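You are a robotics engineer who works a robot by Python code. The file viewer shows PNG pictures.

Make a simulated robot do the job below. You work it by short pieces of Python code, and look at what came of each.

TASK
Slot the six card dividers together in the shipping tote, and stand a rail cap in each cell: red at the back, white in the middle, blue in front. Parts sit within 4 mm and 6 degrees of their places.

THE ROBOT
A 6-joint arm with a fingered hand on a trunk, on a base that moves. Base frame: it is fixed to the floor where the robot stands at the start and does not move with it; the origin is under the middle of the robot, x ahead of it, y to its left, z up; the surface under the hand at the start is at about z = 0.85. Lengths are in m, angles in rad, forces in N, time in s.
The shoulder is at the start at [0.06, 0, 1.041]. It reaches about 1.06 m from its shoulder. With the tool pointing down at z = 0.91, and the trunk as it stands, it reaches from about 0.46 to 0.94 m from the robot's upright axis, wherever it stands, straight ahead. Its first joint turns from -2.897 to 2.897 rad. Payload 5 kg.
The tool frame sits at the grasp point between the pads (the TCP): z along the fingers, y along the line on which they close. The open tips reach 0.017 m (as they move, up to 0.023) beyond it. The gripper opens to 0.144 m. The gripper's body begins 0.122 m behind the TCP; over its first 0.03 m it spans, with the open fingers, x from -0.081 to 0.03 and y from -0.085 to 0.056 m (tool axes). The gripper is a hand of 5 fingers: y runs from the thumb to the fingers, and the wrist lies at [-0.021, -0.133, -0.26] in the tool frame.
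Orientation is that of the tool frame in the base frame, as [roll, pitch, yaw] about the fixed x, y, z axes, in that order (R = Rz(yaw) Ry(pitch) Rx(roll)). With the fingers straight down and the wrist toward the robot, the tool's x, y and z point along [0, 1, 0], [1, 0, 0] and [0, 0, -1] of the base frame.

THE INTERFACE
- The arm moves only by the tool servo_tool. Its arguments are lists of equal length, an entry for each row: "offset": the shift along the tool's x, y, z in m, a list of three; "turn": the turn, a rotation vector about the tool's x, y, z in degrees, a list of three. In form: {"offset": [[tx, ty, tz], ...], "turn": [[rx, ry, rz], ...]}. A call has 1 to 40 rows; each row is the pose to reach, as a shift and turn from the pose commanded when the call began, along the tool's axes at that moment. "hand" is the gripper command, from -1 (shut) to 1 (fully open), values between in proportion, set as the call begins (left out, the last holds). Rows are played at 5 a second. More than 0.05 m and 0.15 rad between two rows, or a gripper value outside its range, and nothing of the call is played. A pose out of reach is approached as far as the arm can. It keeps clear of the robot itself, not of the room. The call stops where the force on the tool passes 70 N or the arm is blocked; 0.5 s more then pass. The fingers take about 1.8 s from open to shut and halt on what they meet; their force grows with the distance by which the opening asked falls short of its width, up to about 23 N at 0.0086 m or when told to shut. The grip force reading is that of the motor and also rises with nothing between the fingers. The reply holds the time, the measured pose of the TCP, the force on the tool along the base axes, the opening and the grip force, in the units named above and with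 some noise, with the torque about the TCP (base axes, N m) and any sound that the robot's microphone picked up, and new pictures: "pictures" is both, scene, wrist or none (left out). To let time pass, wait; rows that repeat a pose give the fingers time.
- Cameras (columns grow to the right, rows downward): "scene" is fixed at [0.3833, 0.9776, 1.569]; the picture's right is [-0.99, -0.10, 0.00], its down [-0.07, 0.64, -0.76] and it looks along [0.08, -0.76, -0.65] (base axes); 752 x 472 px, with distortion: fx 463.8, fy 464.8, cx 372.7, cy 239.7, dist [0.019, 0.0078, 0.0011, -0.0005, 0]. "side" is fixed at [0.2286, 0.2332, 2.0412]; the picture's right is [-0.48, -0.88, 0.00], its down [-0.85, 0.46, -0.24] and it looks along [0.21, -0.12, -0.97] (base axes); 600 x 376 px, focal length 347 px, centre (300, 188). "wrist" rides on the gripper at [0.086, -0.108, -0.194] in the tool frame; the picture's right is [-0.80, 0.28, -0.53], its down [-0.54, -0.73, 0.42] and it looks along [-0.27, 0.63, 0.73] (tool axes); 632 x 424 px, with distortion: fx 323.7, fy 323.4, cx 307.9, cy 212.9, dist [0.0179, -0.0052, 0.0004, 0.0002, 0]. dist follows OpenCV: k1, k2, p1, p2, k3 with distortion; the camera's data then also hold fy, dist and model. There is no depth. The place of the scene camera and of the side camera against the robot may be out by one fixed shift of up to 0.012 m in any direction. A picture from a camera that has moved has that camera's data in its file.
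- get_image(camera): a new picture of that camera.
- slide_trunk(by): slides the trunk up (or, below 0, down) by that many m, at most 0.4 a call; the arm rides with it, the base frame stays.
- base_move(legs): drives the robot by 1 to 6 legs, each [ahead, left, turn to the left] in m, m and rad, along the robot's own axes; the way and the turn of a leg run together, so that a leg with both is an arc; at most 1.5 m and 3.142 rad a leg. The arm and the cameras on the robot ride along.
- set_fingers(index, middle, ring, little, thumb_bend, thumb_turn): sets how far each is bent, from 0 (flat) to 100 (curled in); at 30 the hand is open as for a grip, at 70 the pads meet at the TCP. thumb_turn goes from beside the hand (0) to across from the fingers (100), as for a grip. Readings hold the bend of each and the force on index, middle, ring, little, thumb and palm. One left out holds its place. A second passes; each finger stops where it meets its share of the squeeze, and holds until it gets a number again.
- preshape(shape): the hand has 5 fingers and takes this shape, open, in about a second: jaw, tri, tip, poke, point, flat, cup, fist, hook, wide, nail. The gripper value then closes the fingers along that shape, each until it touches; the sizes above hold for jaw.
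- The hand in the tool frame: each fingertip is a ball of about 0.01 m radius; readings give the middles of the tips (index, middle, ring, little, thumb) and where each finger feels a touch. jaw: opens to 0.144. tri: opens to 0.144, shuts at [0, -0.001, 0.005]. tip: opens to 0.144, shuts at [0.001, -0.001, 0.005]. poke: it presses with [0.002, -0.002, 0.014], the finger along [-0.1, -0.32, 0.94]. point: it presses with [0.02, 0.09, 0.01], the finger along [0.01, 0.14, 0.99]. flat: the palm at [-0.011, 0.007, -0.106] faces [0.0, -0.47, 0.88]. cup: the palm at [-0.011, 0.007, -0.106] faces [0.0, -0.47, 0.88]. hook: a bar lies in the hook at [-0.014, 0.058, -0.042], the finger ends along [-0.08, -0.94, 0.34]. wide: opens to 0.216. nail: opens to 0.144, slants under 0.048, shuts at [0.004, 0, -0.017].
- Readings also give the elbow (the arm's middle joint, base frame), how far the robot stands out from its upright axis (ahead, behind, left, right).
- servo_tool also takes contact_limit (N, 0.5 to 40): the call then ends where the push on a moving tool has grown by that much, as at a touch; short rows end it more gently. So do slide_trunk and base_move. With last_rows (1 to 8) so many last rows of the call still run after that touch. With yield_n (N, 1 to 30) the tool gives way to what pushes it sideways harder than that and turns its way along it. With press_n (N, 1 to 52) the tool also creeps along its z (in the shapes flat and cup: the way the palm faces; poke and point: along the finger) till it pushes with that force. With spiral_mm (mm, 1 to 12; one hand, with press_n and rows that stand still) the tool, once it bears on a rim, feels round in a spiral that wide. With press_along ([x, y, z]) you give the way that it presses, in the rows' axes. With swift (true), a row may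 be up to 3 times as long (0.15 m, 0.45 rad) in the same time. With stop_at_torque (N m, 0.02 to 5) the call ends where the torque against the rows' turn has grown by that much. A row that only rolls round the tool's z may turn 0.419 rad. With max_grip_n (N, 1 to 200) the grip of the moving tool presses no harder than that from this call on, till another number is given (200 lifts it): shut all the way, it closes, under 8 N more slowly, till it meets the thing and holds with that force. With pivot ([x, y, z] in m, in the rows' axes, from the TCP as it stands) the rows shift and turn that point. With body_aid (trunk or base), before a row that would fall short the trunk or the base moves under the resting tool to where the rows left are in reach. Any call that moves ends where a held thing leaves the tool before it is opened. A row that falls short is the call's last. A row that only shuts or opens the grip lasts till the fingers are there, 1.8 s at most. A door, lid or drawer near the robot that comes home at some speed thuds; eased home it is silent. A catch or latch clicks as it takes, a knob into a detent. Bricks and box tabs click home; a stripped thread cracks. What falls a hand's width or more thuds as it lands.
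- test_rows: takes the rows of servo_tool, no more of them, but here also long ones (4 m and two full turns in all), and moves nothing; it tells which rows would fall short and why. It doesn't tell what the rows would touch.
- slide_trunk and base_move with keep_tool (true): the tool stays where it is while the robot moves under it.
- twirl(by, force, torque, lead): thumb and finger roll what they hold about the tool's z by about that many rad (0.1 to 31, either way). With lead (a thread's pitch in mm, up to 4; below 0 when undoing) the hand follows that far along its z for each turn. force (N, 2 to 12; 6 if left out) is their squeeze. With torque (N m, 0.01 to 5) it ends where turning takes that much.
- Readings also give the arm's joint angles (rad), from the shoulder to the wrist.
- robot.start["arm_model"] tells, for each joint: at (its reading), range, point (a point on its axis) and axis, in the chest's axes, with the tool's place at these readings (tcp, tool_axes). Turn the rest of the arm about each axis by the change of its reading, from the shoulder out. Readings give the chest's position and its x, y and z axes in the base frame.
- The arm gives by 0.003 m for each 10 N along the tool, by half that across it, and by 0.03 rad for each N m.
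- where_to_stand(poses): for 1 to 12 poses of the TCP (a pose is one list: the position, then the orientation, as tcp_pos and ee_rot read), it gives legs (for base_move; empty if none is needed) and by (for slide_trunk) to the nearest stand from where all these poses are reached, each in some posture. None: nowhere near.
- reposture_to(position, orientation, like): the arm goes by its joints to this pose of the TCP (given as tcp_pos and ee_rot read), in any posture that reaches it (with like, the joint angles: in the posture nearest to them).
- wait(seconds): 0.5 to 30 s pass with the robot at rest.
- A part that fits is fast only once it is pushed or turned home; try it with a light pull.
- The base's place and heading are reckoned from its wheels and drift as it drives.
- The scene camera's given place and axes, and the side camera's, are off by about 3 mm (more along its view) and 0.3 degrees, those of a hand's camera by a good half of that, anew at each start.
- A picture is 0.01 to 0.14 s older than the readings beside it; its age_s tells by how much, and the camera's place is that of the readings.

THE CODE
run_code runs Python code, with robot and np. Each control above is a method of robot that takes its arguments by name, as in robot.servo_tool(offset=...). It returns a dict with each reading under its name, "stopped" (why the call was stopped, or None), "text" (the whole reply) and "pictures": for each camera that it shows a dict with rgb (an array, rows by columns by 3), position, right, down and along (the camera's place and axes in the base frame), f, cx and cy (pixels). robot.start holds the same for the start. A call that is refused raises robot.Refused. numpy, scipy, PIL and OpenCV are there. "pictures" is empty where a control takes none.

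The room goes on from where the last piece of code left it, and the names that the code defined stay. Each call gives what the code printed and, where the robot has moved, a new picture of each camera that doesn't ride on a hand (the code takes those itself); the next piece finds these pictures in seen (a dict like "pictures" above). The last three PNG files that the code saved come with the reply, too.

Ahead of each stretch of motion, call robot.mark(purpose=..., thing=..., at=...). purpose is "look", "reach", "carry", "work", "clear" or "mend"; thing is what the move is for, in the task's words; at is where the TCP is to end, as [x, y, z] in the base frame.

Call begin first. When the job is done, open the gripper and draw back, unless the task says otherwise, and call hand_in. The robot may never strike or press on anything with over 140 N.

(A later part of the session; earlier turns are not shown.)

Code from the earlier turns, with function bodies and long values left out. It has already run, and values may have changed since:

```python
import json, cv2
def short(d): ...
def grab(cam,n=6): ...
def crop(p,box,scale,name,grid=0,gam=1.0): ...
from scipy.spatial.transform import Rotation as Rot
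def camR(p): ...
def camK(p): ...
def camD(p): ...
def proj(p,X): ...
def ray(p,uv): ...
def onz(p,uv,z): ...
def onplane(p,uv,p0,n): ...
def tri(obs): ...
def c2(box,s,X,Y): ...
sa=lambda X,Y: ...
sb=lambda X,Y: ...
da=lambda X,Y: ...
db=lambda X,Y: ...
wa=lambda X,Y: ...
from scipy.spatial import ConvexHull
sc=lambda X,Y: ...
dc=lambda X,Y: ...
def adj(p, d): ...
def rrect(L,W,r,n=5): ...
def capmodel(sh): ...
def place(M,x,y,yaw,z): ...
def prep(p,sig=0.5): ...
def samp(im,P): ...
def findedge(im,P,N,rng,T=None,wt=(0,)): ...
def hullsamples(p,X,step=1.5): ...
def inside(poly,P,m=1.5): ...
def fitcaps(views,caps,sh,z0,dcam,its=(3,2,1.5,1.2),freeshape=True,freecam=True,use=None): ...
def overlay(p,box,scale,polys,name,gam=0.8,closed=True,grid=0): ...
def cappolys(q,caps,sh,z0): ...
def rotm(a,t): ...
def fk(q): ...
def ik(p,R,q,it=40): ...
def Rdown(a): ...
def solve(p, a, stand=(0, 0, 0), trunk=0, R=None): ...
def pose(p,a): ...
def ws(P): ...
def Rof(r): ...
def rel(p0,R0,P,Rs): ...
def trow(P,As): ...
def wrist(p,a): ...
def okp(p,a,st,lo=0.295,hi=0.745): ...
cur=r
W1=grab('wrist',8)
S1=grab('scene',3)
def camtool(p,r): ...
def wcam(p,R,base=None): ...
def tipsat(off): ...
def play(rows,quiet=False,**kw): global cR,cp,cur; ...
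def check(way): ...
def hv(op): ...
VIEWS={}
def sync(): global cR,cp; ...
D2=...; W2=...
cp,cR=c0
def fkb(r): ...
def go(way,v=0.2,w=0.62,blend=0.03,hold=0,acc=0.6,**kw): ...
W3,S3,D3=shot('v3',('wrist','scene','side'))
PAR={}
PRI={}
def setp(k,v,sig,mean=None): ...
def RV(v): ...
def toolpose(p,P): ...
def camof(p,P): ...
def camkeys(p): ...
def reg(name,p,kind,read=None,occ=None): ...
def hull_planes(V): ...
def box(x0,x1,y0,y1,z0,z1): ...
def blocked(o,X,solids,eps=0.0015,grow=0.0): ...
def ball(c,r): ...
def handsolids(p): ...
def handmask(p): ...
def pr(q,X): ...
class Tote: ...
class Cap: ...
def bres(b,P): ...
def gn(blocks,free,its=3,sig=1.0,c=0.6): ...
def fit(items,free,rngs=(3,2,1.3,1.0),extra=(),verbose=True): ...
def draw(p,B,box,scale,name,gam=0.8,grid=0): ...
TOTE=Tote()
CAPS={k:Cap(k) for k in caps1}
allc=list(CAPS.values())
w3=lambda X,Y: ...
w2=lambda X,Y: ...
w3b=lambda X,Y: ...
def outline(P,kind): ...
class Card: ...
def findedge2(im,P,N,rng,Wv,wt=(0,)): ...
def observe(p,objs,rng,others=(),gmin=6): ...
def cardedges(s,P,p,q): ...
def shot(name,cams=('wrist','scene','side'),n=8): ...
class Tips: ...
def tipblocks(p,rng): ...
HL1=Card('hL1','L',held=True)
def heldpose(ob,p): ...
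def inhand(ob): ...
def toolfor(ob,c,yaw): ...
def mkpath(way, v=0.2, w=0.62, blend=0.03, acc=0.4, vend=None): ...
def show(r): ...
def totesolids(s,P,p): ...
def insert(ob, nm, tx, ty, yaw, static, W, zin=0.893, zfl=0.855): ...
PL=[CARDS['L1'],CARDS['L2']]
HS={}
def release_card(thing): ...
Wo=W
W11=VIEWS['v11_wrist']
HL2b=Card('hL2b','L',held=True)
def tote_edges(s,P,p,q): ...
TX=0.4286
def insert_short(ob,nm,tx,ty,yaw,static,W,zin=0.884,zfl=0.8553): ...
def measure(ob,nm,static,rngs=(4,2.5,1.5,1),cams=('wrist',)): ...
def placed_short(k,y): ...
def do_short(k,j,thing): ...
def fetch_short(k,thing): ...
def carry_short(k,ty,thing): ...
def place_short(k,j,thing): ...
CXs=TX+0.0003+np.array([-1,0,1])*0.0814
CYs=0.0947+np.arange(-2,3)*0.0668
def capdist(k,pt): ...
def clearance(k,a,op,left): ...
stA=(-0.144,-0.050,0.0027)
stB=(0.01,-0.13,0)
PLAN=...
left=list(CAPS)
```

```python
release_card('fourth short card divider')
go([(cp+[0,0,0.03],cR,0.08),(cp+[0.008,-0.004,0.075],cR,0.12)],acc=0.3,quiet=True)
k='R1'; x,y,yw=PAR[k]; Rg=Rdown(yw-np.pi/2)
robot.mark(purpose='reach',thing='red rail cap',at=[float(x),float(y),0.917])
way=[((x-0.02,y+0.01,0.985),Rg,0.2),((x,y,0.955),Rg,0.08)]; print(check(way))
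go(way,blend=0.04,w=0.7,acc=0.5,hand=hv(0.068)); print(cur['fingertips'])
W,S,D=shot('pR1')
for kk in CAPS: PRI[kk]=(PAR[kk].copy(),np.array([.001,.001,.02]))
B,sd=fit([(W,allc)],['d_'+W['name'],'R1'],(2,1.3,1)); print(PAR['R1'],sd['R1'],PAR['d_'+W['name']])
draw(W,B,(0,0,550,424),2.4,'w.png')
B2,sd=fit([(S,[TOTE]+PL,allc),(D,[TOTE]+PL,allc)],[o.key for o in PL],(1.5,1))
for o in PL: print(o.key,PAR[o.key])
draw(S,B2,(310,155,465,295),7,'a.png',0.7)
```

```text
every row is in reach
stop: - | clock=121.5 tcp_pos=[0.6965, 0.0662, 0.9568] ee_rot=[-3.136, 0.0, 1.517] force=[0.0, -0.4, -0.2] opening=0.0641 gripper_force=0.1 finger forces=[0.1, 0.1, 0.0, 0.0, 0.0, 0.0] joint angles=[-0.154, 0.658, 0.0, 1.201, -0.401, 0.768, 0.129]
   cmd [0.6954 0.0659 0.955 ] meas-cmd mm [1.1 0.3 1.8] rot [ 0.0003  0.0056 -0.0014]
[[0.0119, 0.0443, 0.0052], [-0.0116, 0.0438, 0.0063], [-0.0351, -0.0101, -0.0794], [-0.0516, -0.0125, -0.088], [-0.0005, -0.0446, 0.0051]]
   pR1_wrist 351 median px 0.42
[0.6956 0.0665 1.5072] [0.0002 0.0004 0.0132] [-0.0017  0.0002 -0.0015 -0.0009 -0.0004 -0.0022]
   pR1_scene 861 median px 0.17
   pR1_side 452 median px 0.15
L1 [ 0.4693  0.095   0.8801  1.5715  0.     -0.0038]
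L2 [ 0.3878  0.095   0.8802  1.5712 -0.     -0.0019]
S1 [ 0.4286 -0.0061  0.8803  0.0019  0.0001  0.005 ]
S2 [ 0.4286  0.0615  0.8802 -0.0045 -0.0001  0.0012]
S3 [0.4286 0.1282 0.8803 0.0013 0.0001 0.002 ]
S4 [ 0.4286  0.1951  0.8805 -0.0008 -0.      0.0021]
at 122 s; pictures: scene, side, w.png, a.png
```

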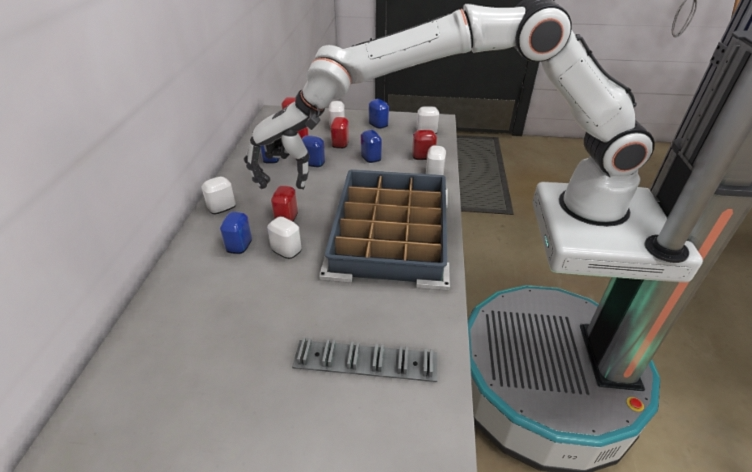

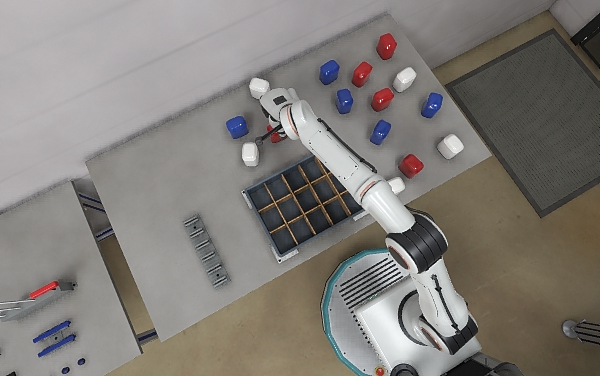

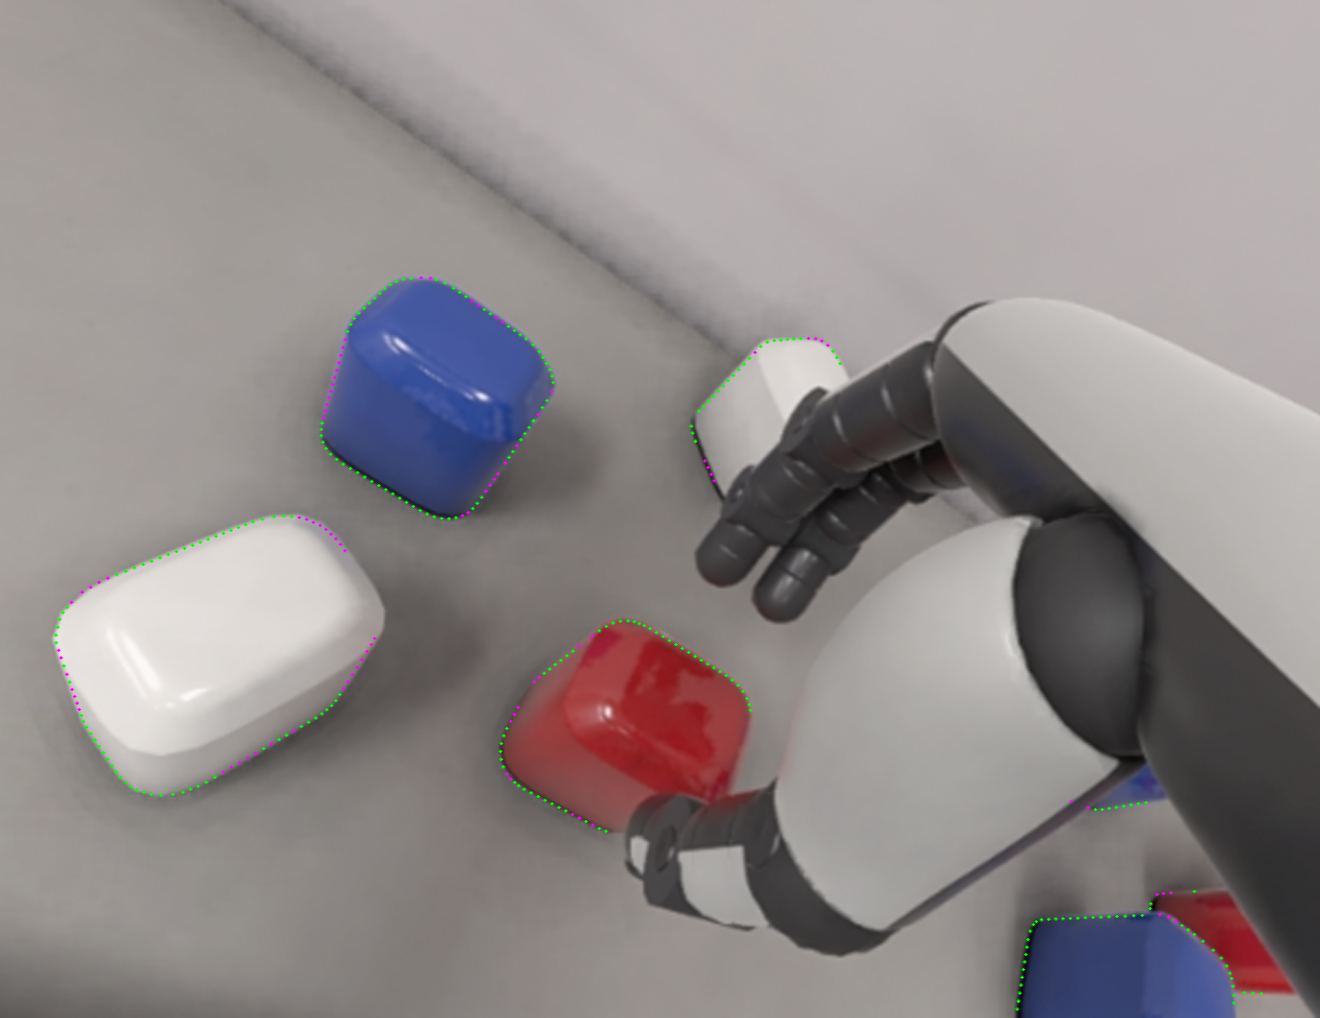

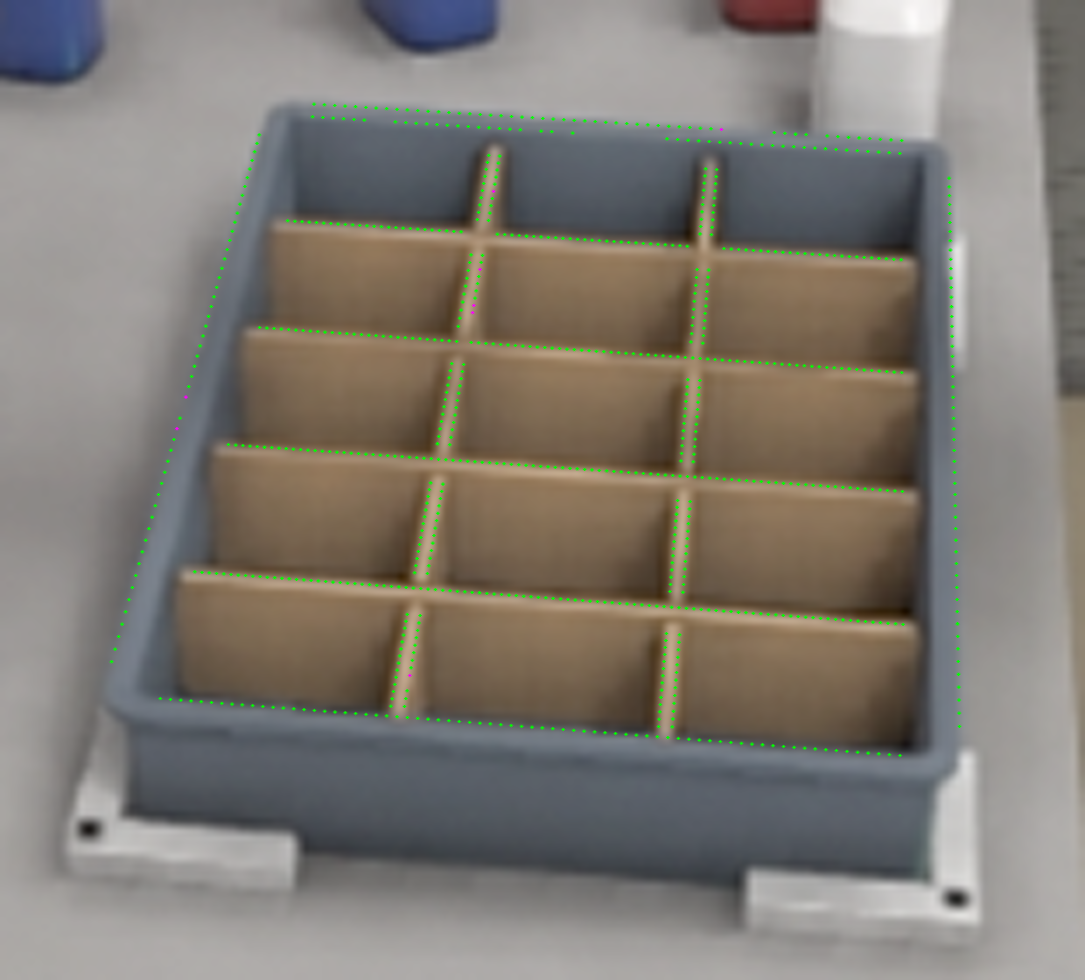

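```python
def capmodel(sh):
    L,W,r,h1,H,b,dr,bm,hm=sh
    rings=[(rrect(L+2*dr,W+2*dr,r+dr),0),(rrect(L,W,r),h1),(rrect(L-2*bm,W-2*bm,max(r-bm,0.002)),hm),(rrect(L-2*b,W-2*b,max(r-b,0.002)),H)]
    return np.vstack([np.c_[a,np.full(len(a),z)] for a,z in rings])
def capedges(s,P,p,q):
    V=s.verts(P,p)
    if ((V-q['position'])@q['along']).min()<0.05: return []
    h=ConvexHull(pr(q,V)).vertices; c=V.mean(0); E=[]; wr=p['kind']=='wrist'; held=getattr(s,'held',False); white=s.name.lstrip('hp')[0]=='W'
    for i in range(len(h)):
        a,b=h[i],h[(i+1)%len(h)]; out=(V[a]+V[b])/2-c
        if max(a,b)<20:
            if wr and not held and s.z=='z0': E.append((a,b,0,1,0.4,(.6,.6,.6),out))
            else: E.append((a,b,0,1,0.3))
        else: E.append((a,b,0,1,1.0))
    if wr and white:
        for i in range(20):
            a,b=20+i,20+(i+1)%20; m=(V[a]+V[b])/2; up=V[a]-V[a-20]; up/=np.linalg.norm(up); n=np.cross(V[b]-V[a],up); n/=np.linalg.norm(n); v=q['position']-m; v/=np.linalg.norm(v)
            if n@v>0.2: E.append((a,b,0,1,0.7,(.6,.6,.6),up))
    return E
Cap.edges=capedges
setp('capS',[0.066,0.048,0.015,0.0652,0.0755,0.008,0.0,0.0045,0.073],[.003,.003,.003,.003,.003,.003,.001,.002,.001])
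for kk in CAPS: PRI[kk]=(PAR[kk].copy(),np.array([.004,.004,.1]))
setp('hX',[0,0,0.016,0,0,0],0.01)
vs=[(W1,[]),(W2,[]),(W3,[]),(VIEWS['v6_wrist'],[HL1]),(VIEWS['v8_wrist'],[HL1]),(W11,[HL2b]),(Wo,[HS['S1']]),(VIEWS['oS2_wrist'],[HS['S2']]),(VIEWS['oS4_wrist'],[HS['S4']]),(W,[])]
items=[(p,[TOTE]+allc,o) for p,o in vs]+[(S1,[TOTE]+allc),(D2,[TOTE]+allc)]
fr=['capS','z0']+list(CAPS)+['d_'+p['name'] for p,o in vs]
B,sdv=fit(items,fr,(2,1.3,1))
print(PAR['capS'].round(5).tolist(),sdv['capS'],PAR['z0'],PAR['d_'+W['name']])
for k in CAPS: print(k,PAR[k][:2],np.degrees(PAR[k][2]).round(1),end=' | ')
draw(W,B,(0,90,340,380),3.8,'w.png'); draw(VIEWS['v6_wrist'],B,(190,30,420,220),5,'a.png')
```

```text
v1_wrist 580 median px 0.23
   v2_wrist 738 median px 0.16
   v3_wrist 481 median px 0.14
   v6_wrist 511 median px 0.19
   v8_wrist 532 median px 0.2
   v11_wrist 559 median px 0.16
   oS1_wrist 541 median px 0.17
   oS2_wrist 491 median px 0.15
   oS4_wrist 634 median px 0.21
   pR1_wrist 376 median px 0.33
   v1_scene 1017 median px 0.19
   v2_side 768 median px 0.19
[0.06663, 0.04912, 0.01573, 0.06537, 0.07745, 0.00997, -0.00019, 0.0051, 0.07352] [0.0002 0.0002 0.0003 0.0002 0.0006 0.001  0.0001 0.0005 0.0006] [0.8509] [-0.0017  0.0001 -0.001  -0.001   0.0005 -0.0007]
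W1 [0.8726 0.0443] 44.4 | B1 [0.7794 0.1834] 86.9 | R1 [0.6957 0.0659] 86.5 | W2 [0.6644 0.1892] -29.8 | B2 [ 0.811  -0.2126] -81.2 | B3 [ 0.6834 -0.2024] -12.7 | R2 [ 0.745  -0.3147] -74.0 | R3 [ 0.8012 -0.4578] -2.6 | R4 [ 0.6218 -0.3269] -87.4 | W3 [ 0.6501 -0.4407] -82.2 | B4 [ 0.5159 -0.2523] -60.5 | W4 [ 0.3236 -0.1786] -93.5 | R5 [ 0.3587 -0.2775] 10.5 | W5 [ 0.3515 -0.4392] 7.9 | B5 [ 0.5155 -0.4726] -49.1 |
at 122 s; pictures: w.png, a.png
```

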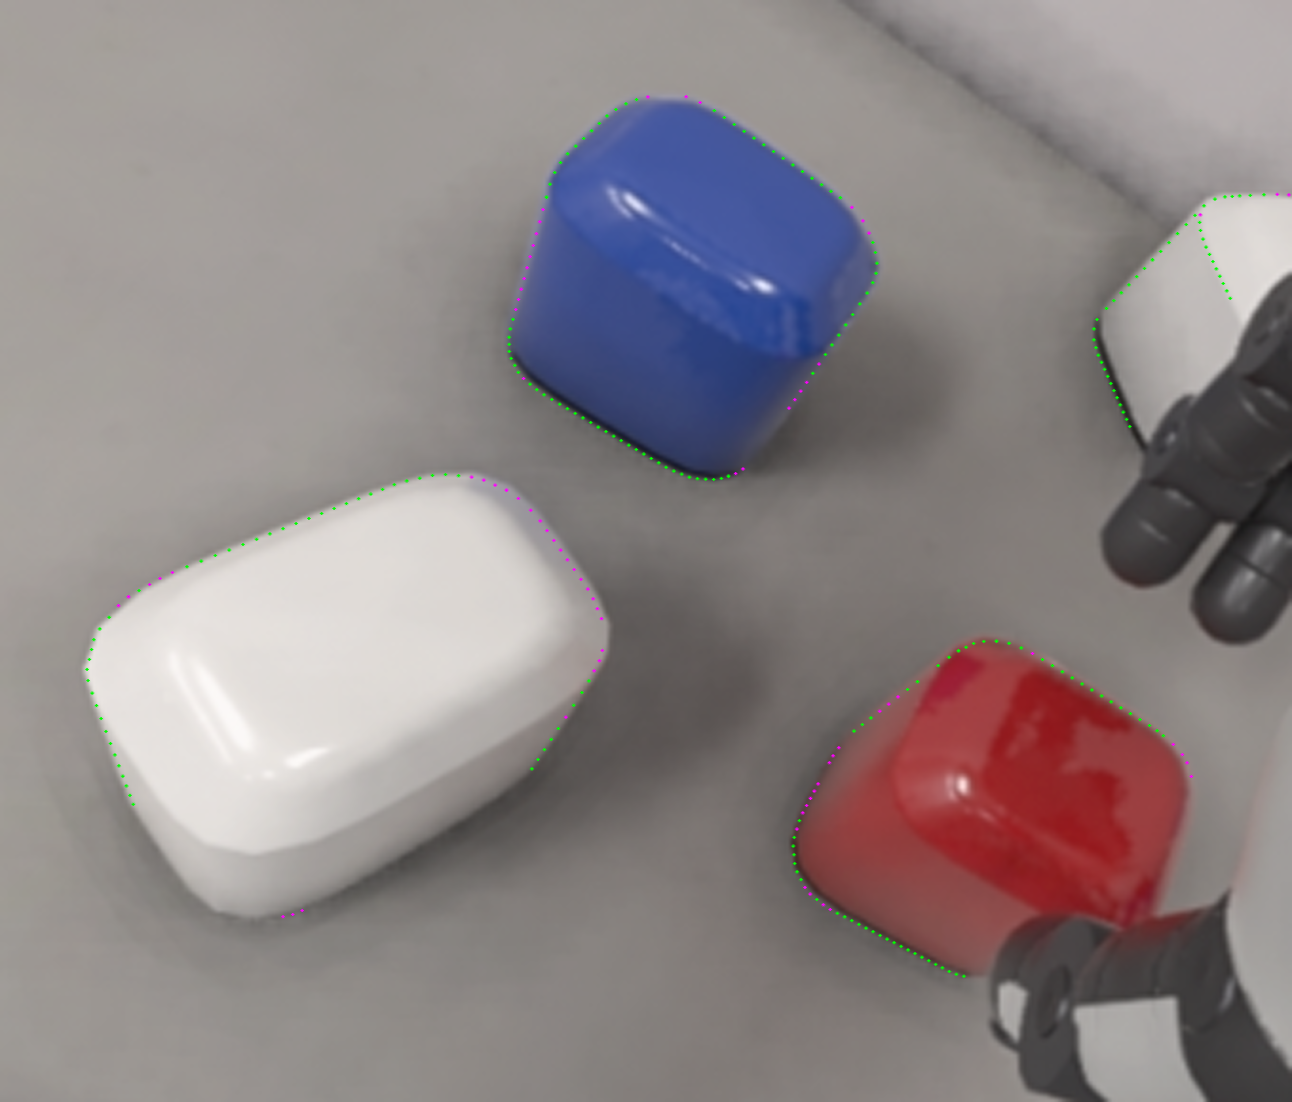

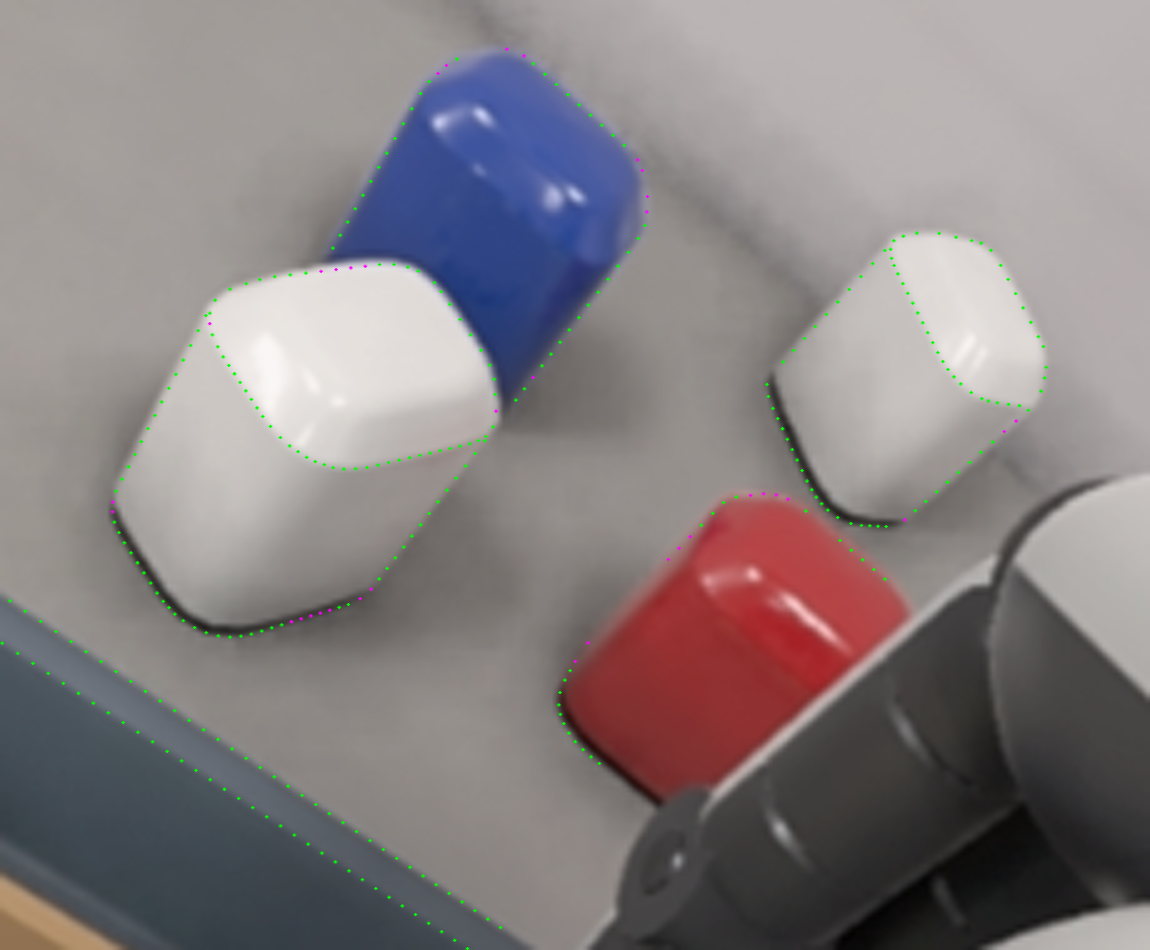

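```python
NR=32
def sell(L,W,n):
    a=(np.arange(NR))*2*np.pi/NR; c,s=np.cos(a),np.sin(a); r=(np.abs(c)**n+np.abs(s)**n)**(-1/n); return np.c_[L/2*r*c,W/2*r*s]
def capmodel(sh):
    L,W,n,h1,H,b,bi,bm,hm,hb=sh; n=n*100
    rings=[(bi,0),(0,hb),(0,h1),(bm,hm),(b,H)]
    return np.vstack([np.c_[sell(L-2*d,W-2*d,n),np.full(NR,z)] for d,z in rings])
def capedges(s,P,p,q):
    V=s.verts(P,p)
    if ((V-q['position'])@q['along']).min()<0.05: return []
    h=ConvexHull(pr(q,V)).vertices; c=V.mean(0); E=[]; wr=p['kind']=='wrist'; held=getattr(s,'held',False); white=s.name.lstrip('hp')[0]=='W'
    for i in range(len(h)):
        a,b=h[i],h[(i+1)%len(h)]; out=(V[a]+V[b])/2-c
        if max(a,b)<2*NR:
            if wr and not held and s.z=='z0' and min(a,b)<NR: E.append((a,b,0,1,0.4,(.6,.6,.6),out))
            else: E.append((a,b,0,1,0.3))
        else: E.append((a,b,0,1,1.0))
    if wr and white:
        for i in range(NR):
            a,b=2*NR+i,2*NR+(i+1)%NR; m=(V[a]+V[b])/2; up=V[a]-V[a-NR]; up/=np.linalg.norm(up); n=np.cross(V[b]-V[a],up); n/=np.linalg.norm(n); v=q['position']-m; v/=np.linalg.norm(v)
            if n@v>0.12: E.append((a,b,0,1,0.7,(.6,.6,.6),up))
            if n@v>0.35 and not held: E.append((a-NR,b-NR,0,1,0.5,(.6,.6,.6),up))
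    return E
Cap.edges=capedges
setp('capS',[0.068,0.050,0.04,0.0652,0.077,0.009,0.0012,0.005,0.0735,0.004],[.003,.003,.01,.003,.003,.003,.001,.002,.001,.002])
B,sdv=fit(items,fr,(2,1.3,1))
print(PAR['capS'].round(5).tolist(),sdv['capS'],PAR['z0'],PAR['d_'+W['name']])
for k in CAPS: print(k,PAR[k][:2],np.degrees(PAR[k][2]).round(1),end=' | ')
draw(W,B,(0,90,340,380),3.8,'w.png'); draw(VIEWS['v6_wrist'],B,(190,30,420,220),5,'a.png')
```

```text
v1_wrist 610 median px 0.21
   v2_wrist 789 median px 0.14
   v3_wrist 521 median px 0.15
   v6_wrist 555 median px 0.17
   v8_wrist 573 median px 0.2
   v11_wrist 591 median px 0.16
   oS1_wrist 554 median px 0.15
   oS2_wrist 508 median px 0.16
   oS4_wrist 653 median px 0.26
   pR1_wrist 433 median px 0.24
   v1_scene 1018 median px 0.19
   v2_side 768 median px 0.18
[0.06664, 0.0495, 0.04025, 0.06545, 0.07758, 0.00974, 0.00018, 0.00527, 0.07414, 0.00465] [0.0002 0.0002 0.0007 0.0002 0.0006 0.001  0.0001 0.0004 0.0005 0.0003] [0.851] [-0.0018  0.     -0.0009 -0.0004  0.0003  0.0002]
W1 [0.8726 0.0443] 44.2 | B1 [0.7791 0.1835] 86.5 | R1 [0.6957 0.0658] 86.1 | W2 [0.6643 0.189 ] -29.9 | B2 [ 0.8109 -0.2125] -81.8 | B3 [ 0.6834 -0.2024] -13.0 | R2 [ 0.7448 -0.3148] -71.6 | R3 [ 0.8012 -0.4577] -2.4 | R4 [ 0.6217 -0.3268] -88.5 | W3 [ 0.6501 -0.4409] -82.8 | B4 [ 0.5161 -0.2523] -59.7 | W4 [ 0.3237 -0.1786] -94.0 | R5 [ 0.3586 -0.2774] 10.3 | W5 [ 0.3516 -0.439 ] 8.4 | B5 [ 0.5153 -0.4725] -48.3 |
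at 122 s; pictures: w.png, a.png
```

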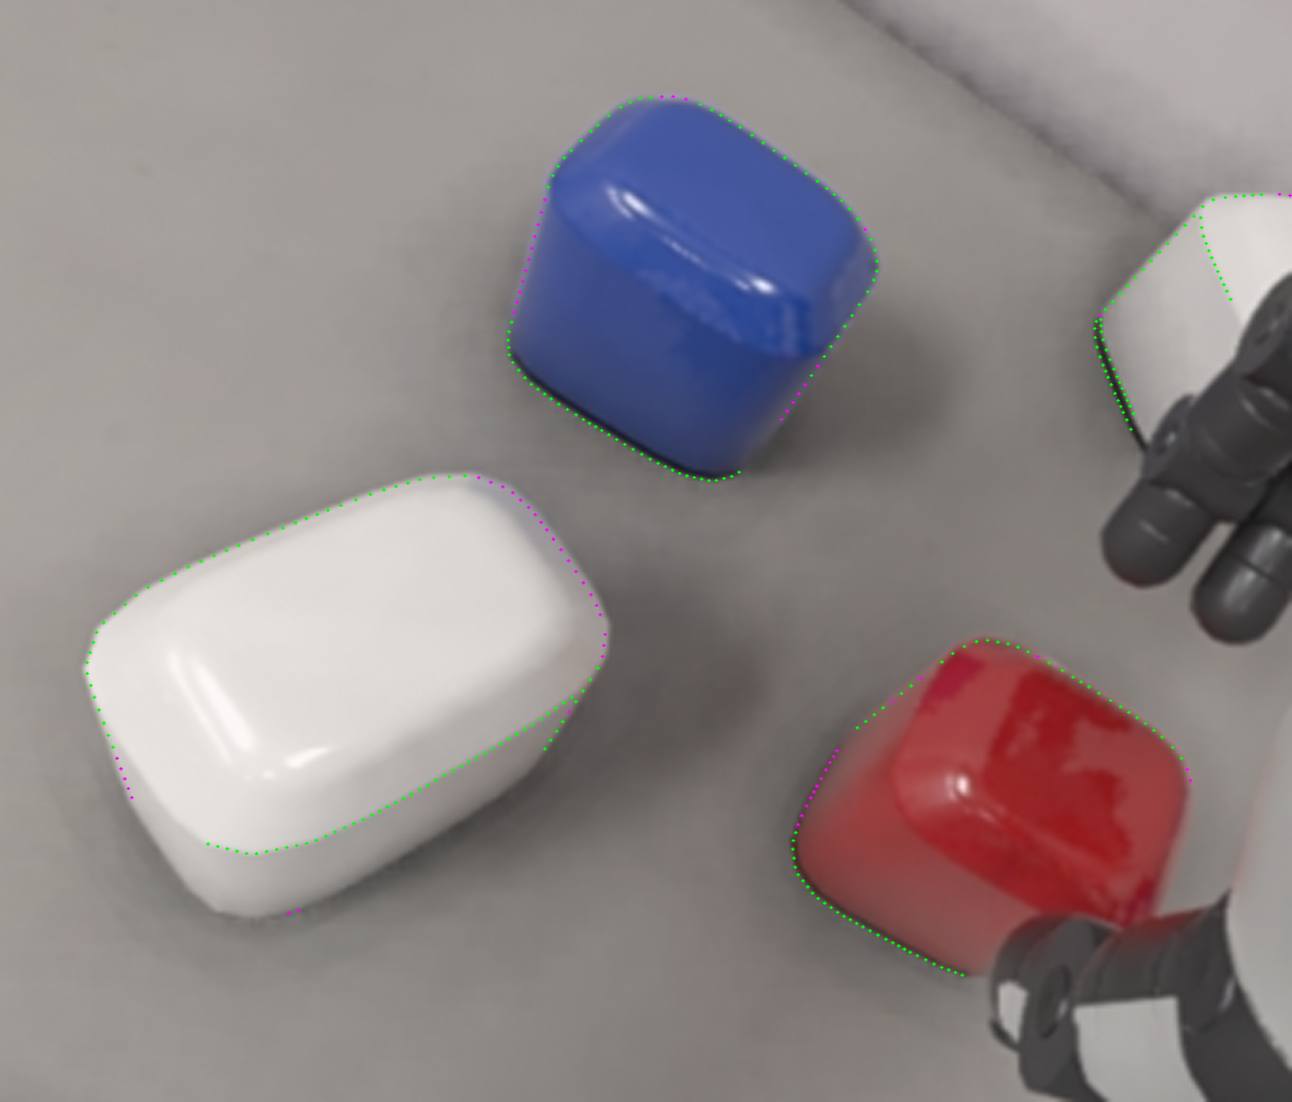

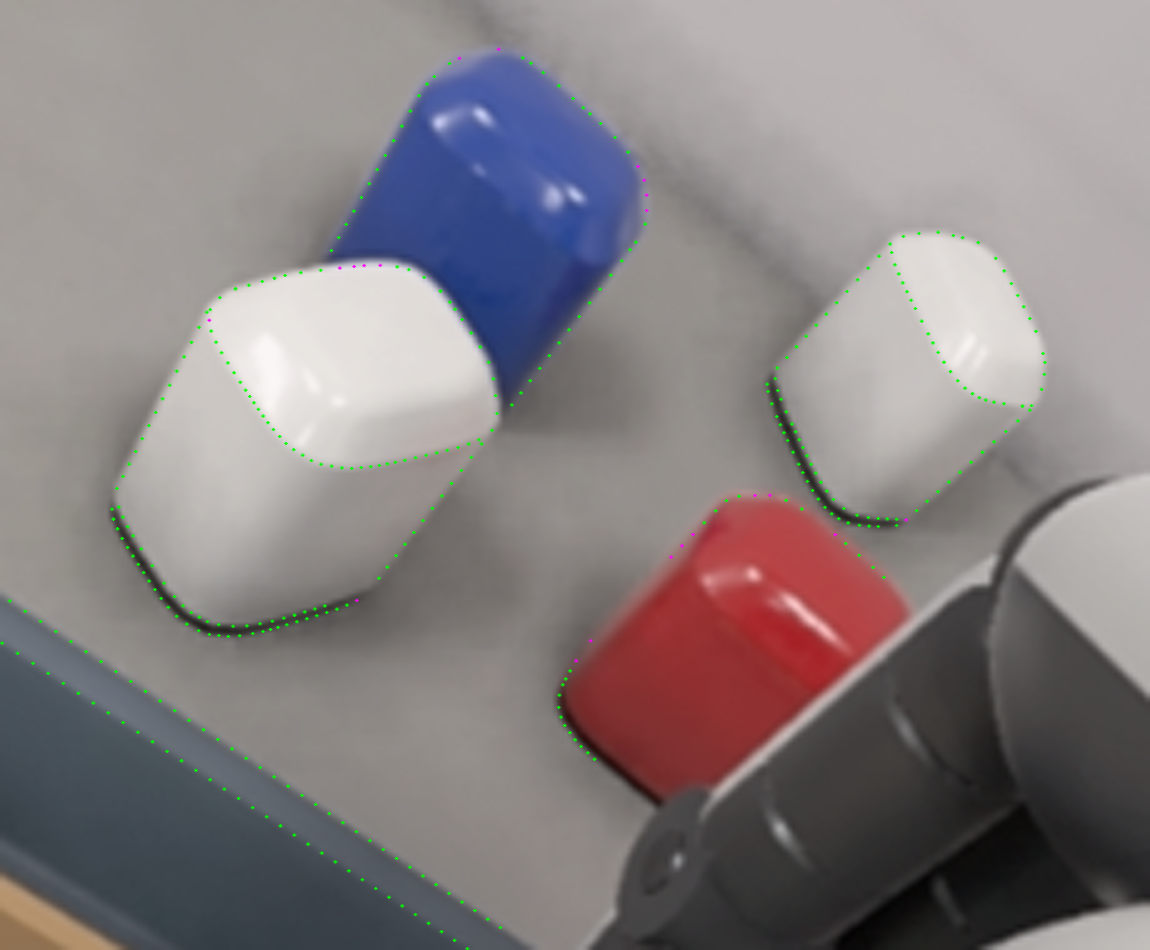

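```python
HG=0.062
class HeldCap(Cap):
    held=True
    def __init__(s,name): s.name=name; s.key=name; s.z=None
    def keys(s,p): return [s.key,'capS']+(['d_'+p['name']] if 'd_'+p['name'] in PAR else [])
    def pose(s,P,p):
        v=P[s.key]; R=Rot.from_euler('xyz',[v[5],v[4],v[3]]).as_matrix(); t,Rt=toolpose(p.get('mate',p),P); return t+Rt@v[:3],Rt@np.diag([1,-1,-1.])@R
    def verts(s,P,p):
        c,R=s.pose(P,p); return c+(capmodel(P['capS'])-[0,0,HG])@R.T
setp('zf',[0.8553],0.0005); TABLE=dict(CAPS); INTOTE={}; HCAP={}
for kk in CAPS: PRI[kk]=(PAR[kk].copy(),np.array([.0007,.0007,.02]))
for o in PL: PRI[o.key]=(PAR[o.key].copy(),np.array([.0005,.0005,.0003,.004,.002,.01]))
def wrap(a,per=np.pi): return (a+per/2)%per-per/2
def statics(): return [TOTE]+PL+list(TABLE.values())+list(INTOTE.values())
def mcap(k,nm,rngs=(3,2,1.3,1),joint=True):
    W,S,D=shot(nm); ob=HCAP[k]; st=statics()
    its=[(W,[ob]+st)]+([(S,[ob],st),(D,[ob],st)] if joint else [])
    fit([(W,st,[ob])],['d_'+W['name']],(2.5,1.5),verbose=False)
    B,sd=fit(its,[ob.key,'d_'+W['name']],rngs,verbose=False)
    c,e=heldpose(ob,W); e[0]=np.degrees(wrap(np.radians(e[0]))); r=np.concatenate([bres(b,PAR) for b in B if b['ob'] is ob and b['p'] is W]); r2=[bres(b,PAR) for b in B if b['ob'] is ob and b['p'] is not W]
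    print(nm,'held',PAR[ob.key],'| pose',c,e.round(1),'| n',len(r),'med',np.median(np.abs(r)).round(2),[(len(x),float(np.median(np.abs(x)).round(2))) for x in r2],'sd',(sd[ob.key][:3]*1000).round(1),np.degrees(sd[ob.key][3:]).round(1),'d',(PAR['d_'+W['name']][:3]*1000).round(1))
    return W,S,D,B,c,e
def gripcap(k,force=8):
    play([(cp,cR)],hand=-1,max_grip_n=force); print('  tips',[cur['fingertips'][i] for i in(0,1,4)],'touch',cur.get('touch'))
    x,y,yw=PAR[k]; t=np.array(cur['tcp_pos'])*0.5+cp*0.5; c=cR.T@(np.array([x,y,PAR['z0'][0]+HG])-t); a=np.arctan2(cR[1,0],cR[0,0])
    setp('h'+k,np.r_[c,wrap(yw-a),0,0],[.002,.002,.0015,.06,.03,.03]); HCAP[k]=HeldCap('h'+k); TABLE.pop(k,None)
    return mcap(k,'g'+k)
k='R1'; x,y,yw=PAR[k]; Rg=Rdown(yw-np.pi/2)
go([((x,y,0.917),Rg)],v=0.05,acc=0.3)
if not cur['stopped'] and max(cur['finger forces'])<1:
    W,S,D,B,c,e=gripcap(k); print(cur['text']); draw(W,B,(100,100,450,400),3.6,'w.png'); draw(S,B,(240,150,330,240),9,'a.png')
```

```text
stop: - | clock=123.0 tcp_pos=[0.6967, 0.0662, 0.9162] ee_rot=[-3.137, 0.002, 1.511] force=[-0.1, 0.8, -0.4] opening=0.0641 gripper_force=0.0 finger forces=[0.0, 0.1, 0.0, 0.0, 0.0, 0.0] joint angles=[-0.155, 0.689, 0.0, 1.246, -0.414, 0.682, 0.199]
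   cmd [0.6957 0.0658 0.917 ] meas-cmd mm [ 1.   0.4 -0.8] rot [-0.0017  0.0047  0.0074]
stop: - | clock=124.5 tcp_pos=[0.6967, 0.0662, 0.9166] ee_rot=[-3.137, 0.002, 1.511] force=[0.2, 0.9, -0.3] mean force=[0.02, -0.1, 0.15] opening=0.0454 gripper_force=7.9 finger forces=[3.3, 4.2, 0.0, 0.0, 7.2, 0.1] joint angles=[-0.155, 0.689, 0.0, 1.246, -0.414, 0.682, 0.201]
   cmd [0.6957 0.0658 0.917 ] meas-cmd mm [ 1.   0.4 -0.4] rot [-0.0017  0.0047  0.0074]
  tips [[0.0125, 0.0332, 0.0059], [-0.0114, 0.0319, 0.0054], [0.0004, -0.0343, 0.0038]] touch [[0.0125, 0.0254, 0.006], [-0.0115, 0.0243, 0.0046], None, None, [0.0004, -0.025, 0.0043]]
gR1 held [-0.0004 -0.0008  0.004  -0.0038  0.0079 -0.0036] | pose [0.6944 0.066  0.913 ] [86.3  0.6  0. ] | n 46 med 0.38 [(43, 0.17)] sd [0.6 0.8 0.9] [1.7 0.9 0.9] d [-1.5  0.1  0.3]
clock: 124.5
tcp_pos: [0.6967, 0.0662, 0.9166]
ee_rot: [-3.137, 0.002, 1.511]
force: [0.2, 0.9, -0.3]
mean force: [0.02, -0.1, 0.15]
wrist_torque: [-0.03, -0.01, 0.0]
opening: 0.0454
gripper_force: 7.9
shape: tri
bend: [57.0, 58.0, 98.0, 99.0, 57.0, 100.0]
finger forces: [3.3, 4.2, 0.0, 0.0, 7.2, 0.1]
fingertips: [[0.0125, 0.0332, 0.0059], [-0.0114, 0.0319, 0.0054], [-0.0348, -0.0096, -0.0843], [-0.0521, -0.0114, -0.0944], [0.0004, -0.0343, 0.0038]]
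touch: [[0.0125, 0.0254, 0.006], [-0.0115, 0.0243, 0.0046], -, -, [0.0004, -0.025, 0.0043]]
joint angles: [-0.155, 0.689, 0.0, 1.246, -0.414, 0.682, 0.201]
elbow: [0.1712, -0.0113, 1.2892]
joints allow a turn about the tool's z of: [1.047, -1.222]
trunk travel left (down, up): [-0.45, 0.14]
robot x, y, heading: [-0.1453, -0.0549, 0.002]
stands out: [0.925, 0.319, 0.319, 0.319]
chest position: [-0.1412, -0.0496, 1.0413]
chest axes: [[1.0, 0.0027, -0.0017], [-0.0027, 1.0, -0.0007], [0.0017, 0.0007, 1.0]]
at 125 s; pictures: scene, side, w.png, a.png
```

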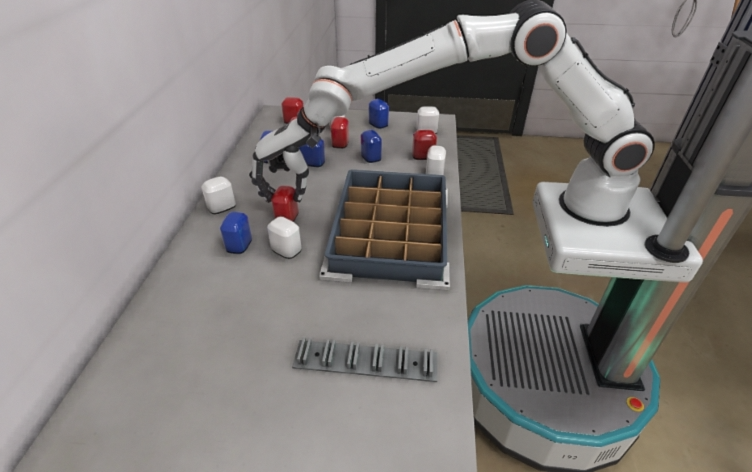

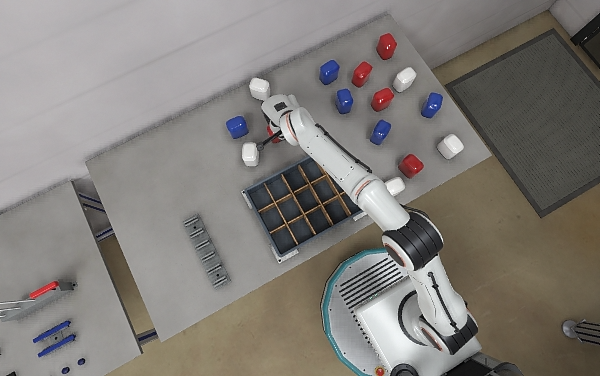

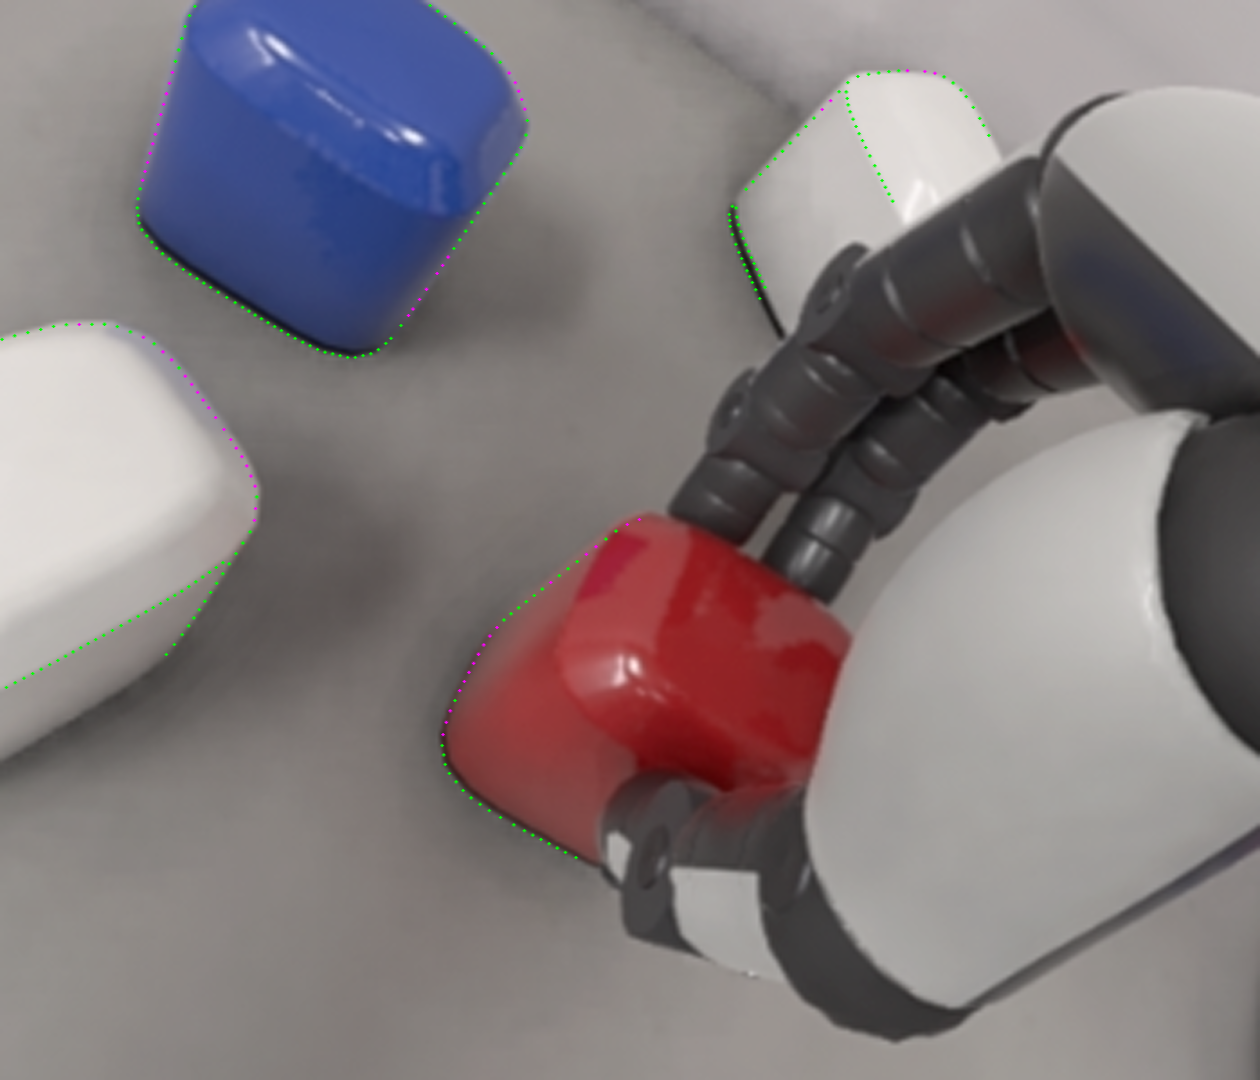

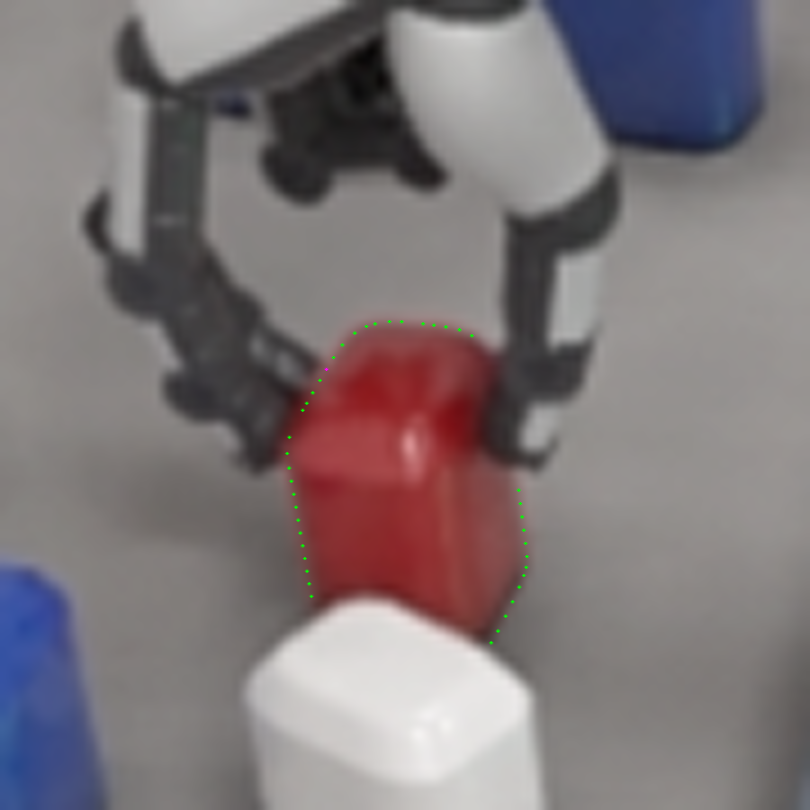

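```python
def thumbmask(p):
    T=np.array(p['read']['fingertips']); q=wcam(np.zeros(3),np.eye(3)); U=proj(q,T); m=np.zeros((424,632),np.uint8)
    cv2.fillPoly(m,[np.array([[385,135],[405,121],[440,119],[632,196],[632,424],[536,424],[470,322],[430,325],[385,200]])],1)
    def cap(a,b,ra,rb):
        ang=np.linspace(0,6.283,20)[:,None]; c=np.c_[np.cos(ang),np.sin(ang)]
        cv2.fillConvexPoly(m,cv2.convexHull(np.vstack([np.array(a)+ra*c,np.array(b)+rb*c]).astype(np.int32)),1)
    cap(U[4]+[2,8],U[4]+[35,22],21,26); cap((372,335),(425,266),54,60); cap((378,285),(420,262),50,50); return m>0
_observe=observe if '_observe' not in globals() else _observe
def observe(p,objs,rng,others=(),gmin=6):
    hs=[o for o in objs if isinstance(o,HeldCap)]
    if p['kind']!='wrist' or not hs: return _observe(p,objs,rng,others,gmin)
    rest=[o for o in objs if o not in hs]
    if 'hs' not in p: p['hs']=handmask(p)
    out=_observe(p,rest,rng,list(others)+hs,gmin) if rest else []
    keep=p['hs']; p['hs']=thumbmask(p); out+=_observe(p,hs,rng,list(others)+rest,gmin); p['hs']=keep
    return out
def capyaw(k,b):
    # the cap's heading (0 or 180 degrees) that gives the hand the heading b
    return np.pi*np.round((np.radians(b)+np.pi/2+PAR['h'+k][3])/np.pi)
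def carrycap(k,cell,b,thing):
    ob=HCAP[k]; tx,ty=CXs[cell[0]],CYs[cell[1]]; p,R=toolfor(ob,(tx,ty,0.937+HG),capyaw(k,b))
    up=0.948+HG+PAR[ob.key][2]; d=p[:2]-cp[:2]; d/=np.linalg.norm(d)
    way=[((cp[0],cp[1],up+0.005),cR,0.13),((p[0]-0.01*d[0],p[1]-0.01*d[1],up+0.005),R,0.2),(p,R,0.06)]
    s=check(way+[((p[0],p[1],0.92),R)])
    if not s.startswith('every'): print(s); return None
    robot.mark(purpose='carry',thing=thing,at=[float(tx),float(ty),0.925])
    go(way,blend=0.028,w=0.65,acc=0.5,hold=1)
    o=mcap(k,'o'+k,rngs=(4,2.5,1.5,1)); print('  error mm',((o[4]-[tx,ty,0])*1000)[:2].round(1),'tips',[cur['fingertips'][i] for i in(0,1,4)]); return o
W,S,D,B,c,e=carrycap('R1',(2,4),90,'red rail cap')
draw(W,B,(0,0,550,424),2.4,'w.png'); draw(S,B,(290,120,400,270),7,'a.png')
```

```text
stop: - | clock=129.2 tcp_pos=[0.509, 0.2279, 1.0031] ee_rot=[-3.14, -0.01, -3.14] force=[-0.4, 0.7, 0.1] opening=0.0461 gripper_force=7.6 finger forces=[3.4, 3.8, 0.0, 0.0, 7.1, 0.0] joint angles=[-0.229, 0.567, 0.0, 1.229, 0.229, 1.497, -1.957]
   cmd [0.51   0.2291 1.003 ] meas-cmd mm [-1.  -1.2  0.1] rot [ 0.002   0.0021 -0.0022]
oR1 held [ 0.0002 -0.0012  0.0023 -0.022  -0.0021  0.0043] | pose [0.5089 0.2262 1.002 ] [-1.2 -0.7  0.4] | n 63 med 0.13 [(55, 0.49), (20, 0.34)] sd [0.4 0.5 0.7] [1.1 0.5 0.5] d [ 0.2 -0.5  1.2]
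  error mm [-1.4 -2.1] tips [[0.013, 0.0324, 0.0057], [-0.0114, 0.0319, 0.0054], [0.0004, -0.0343, 0.0038]]
at 129 s; pictures: scene, side, w.png, a.png
```

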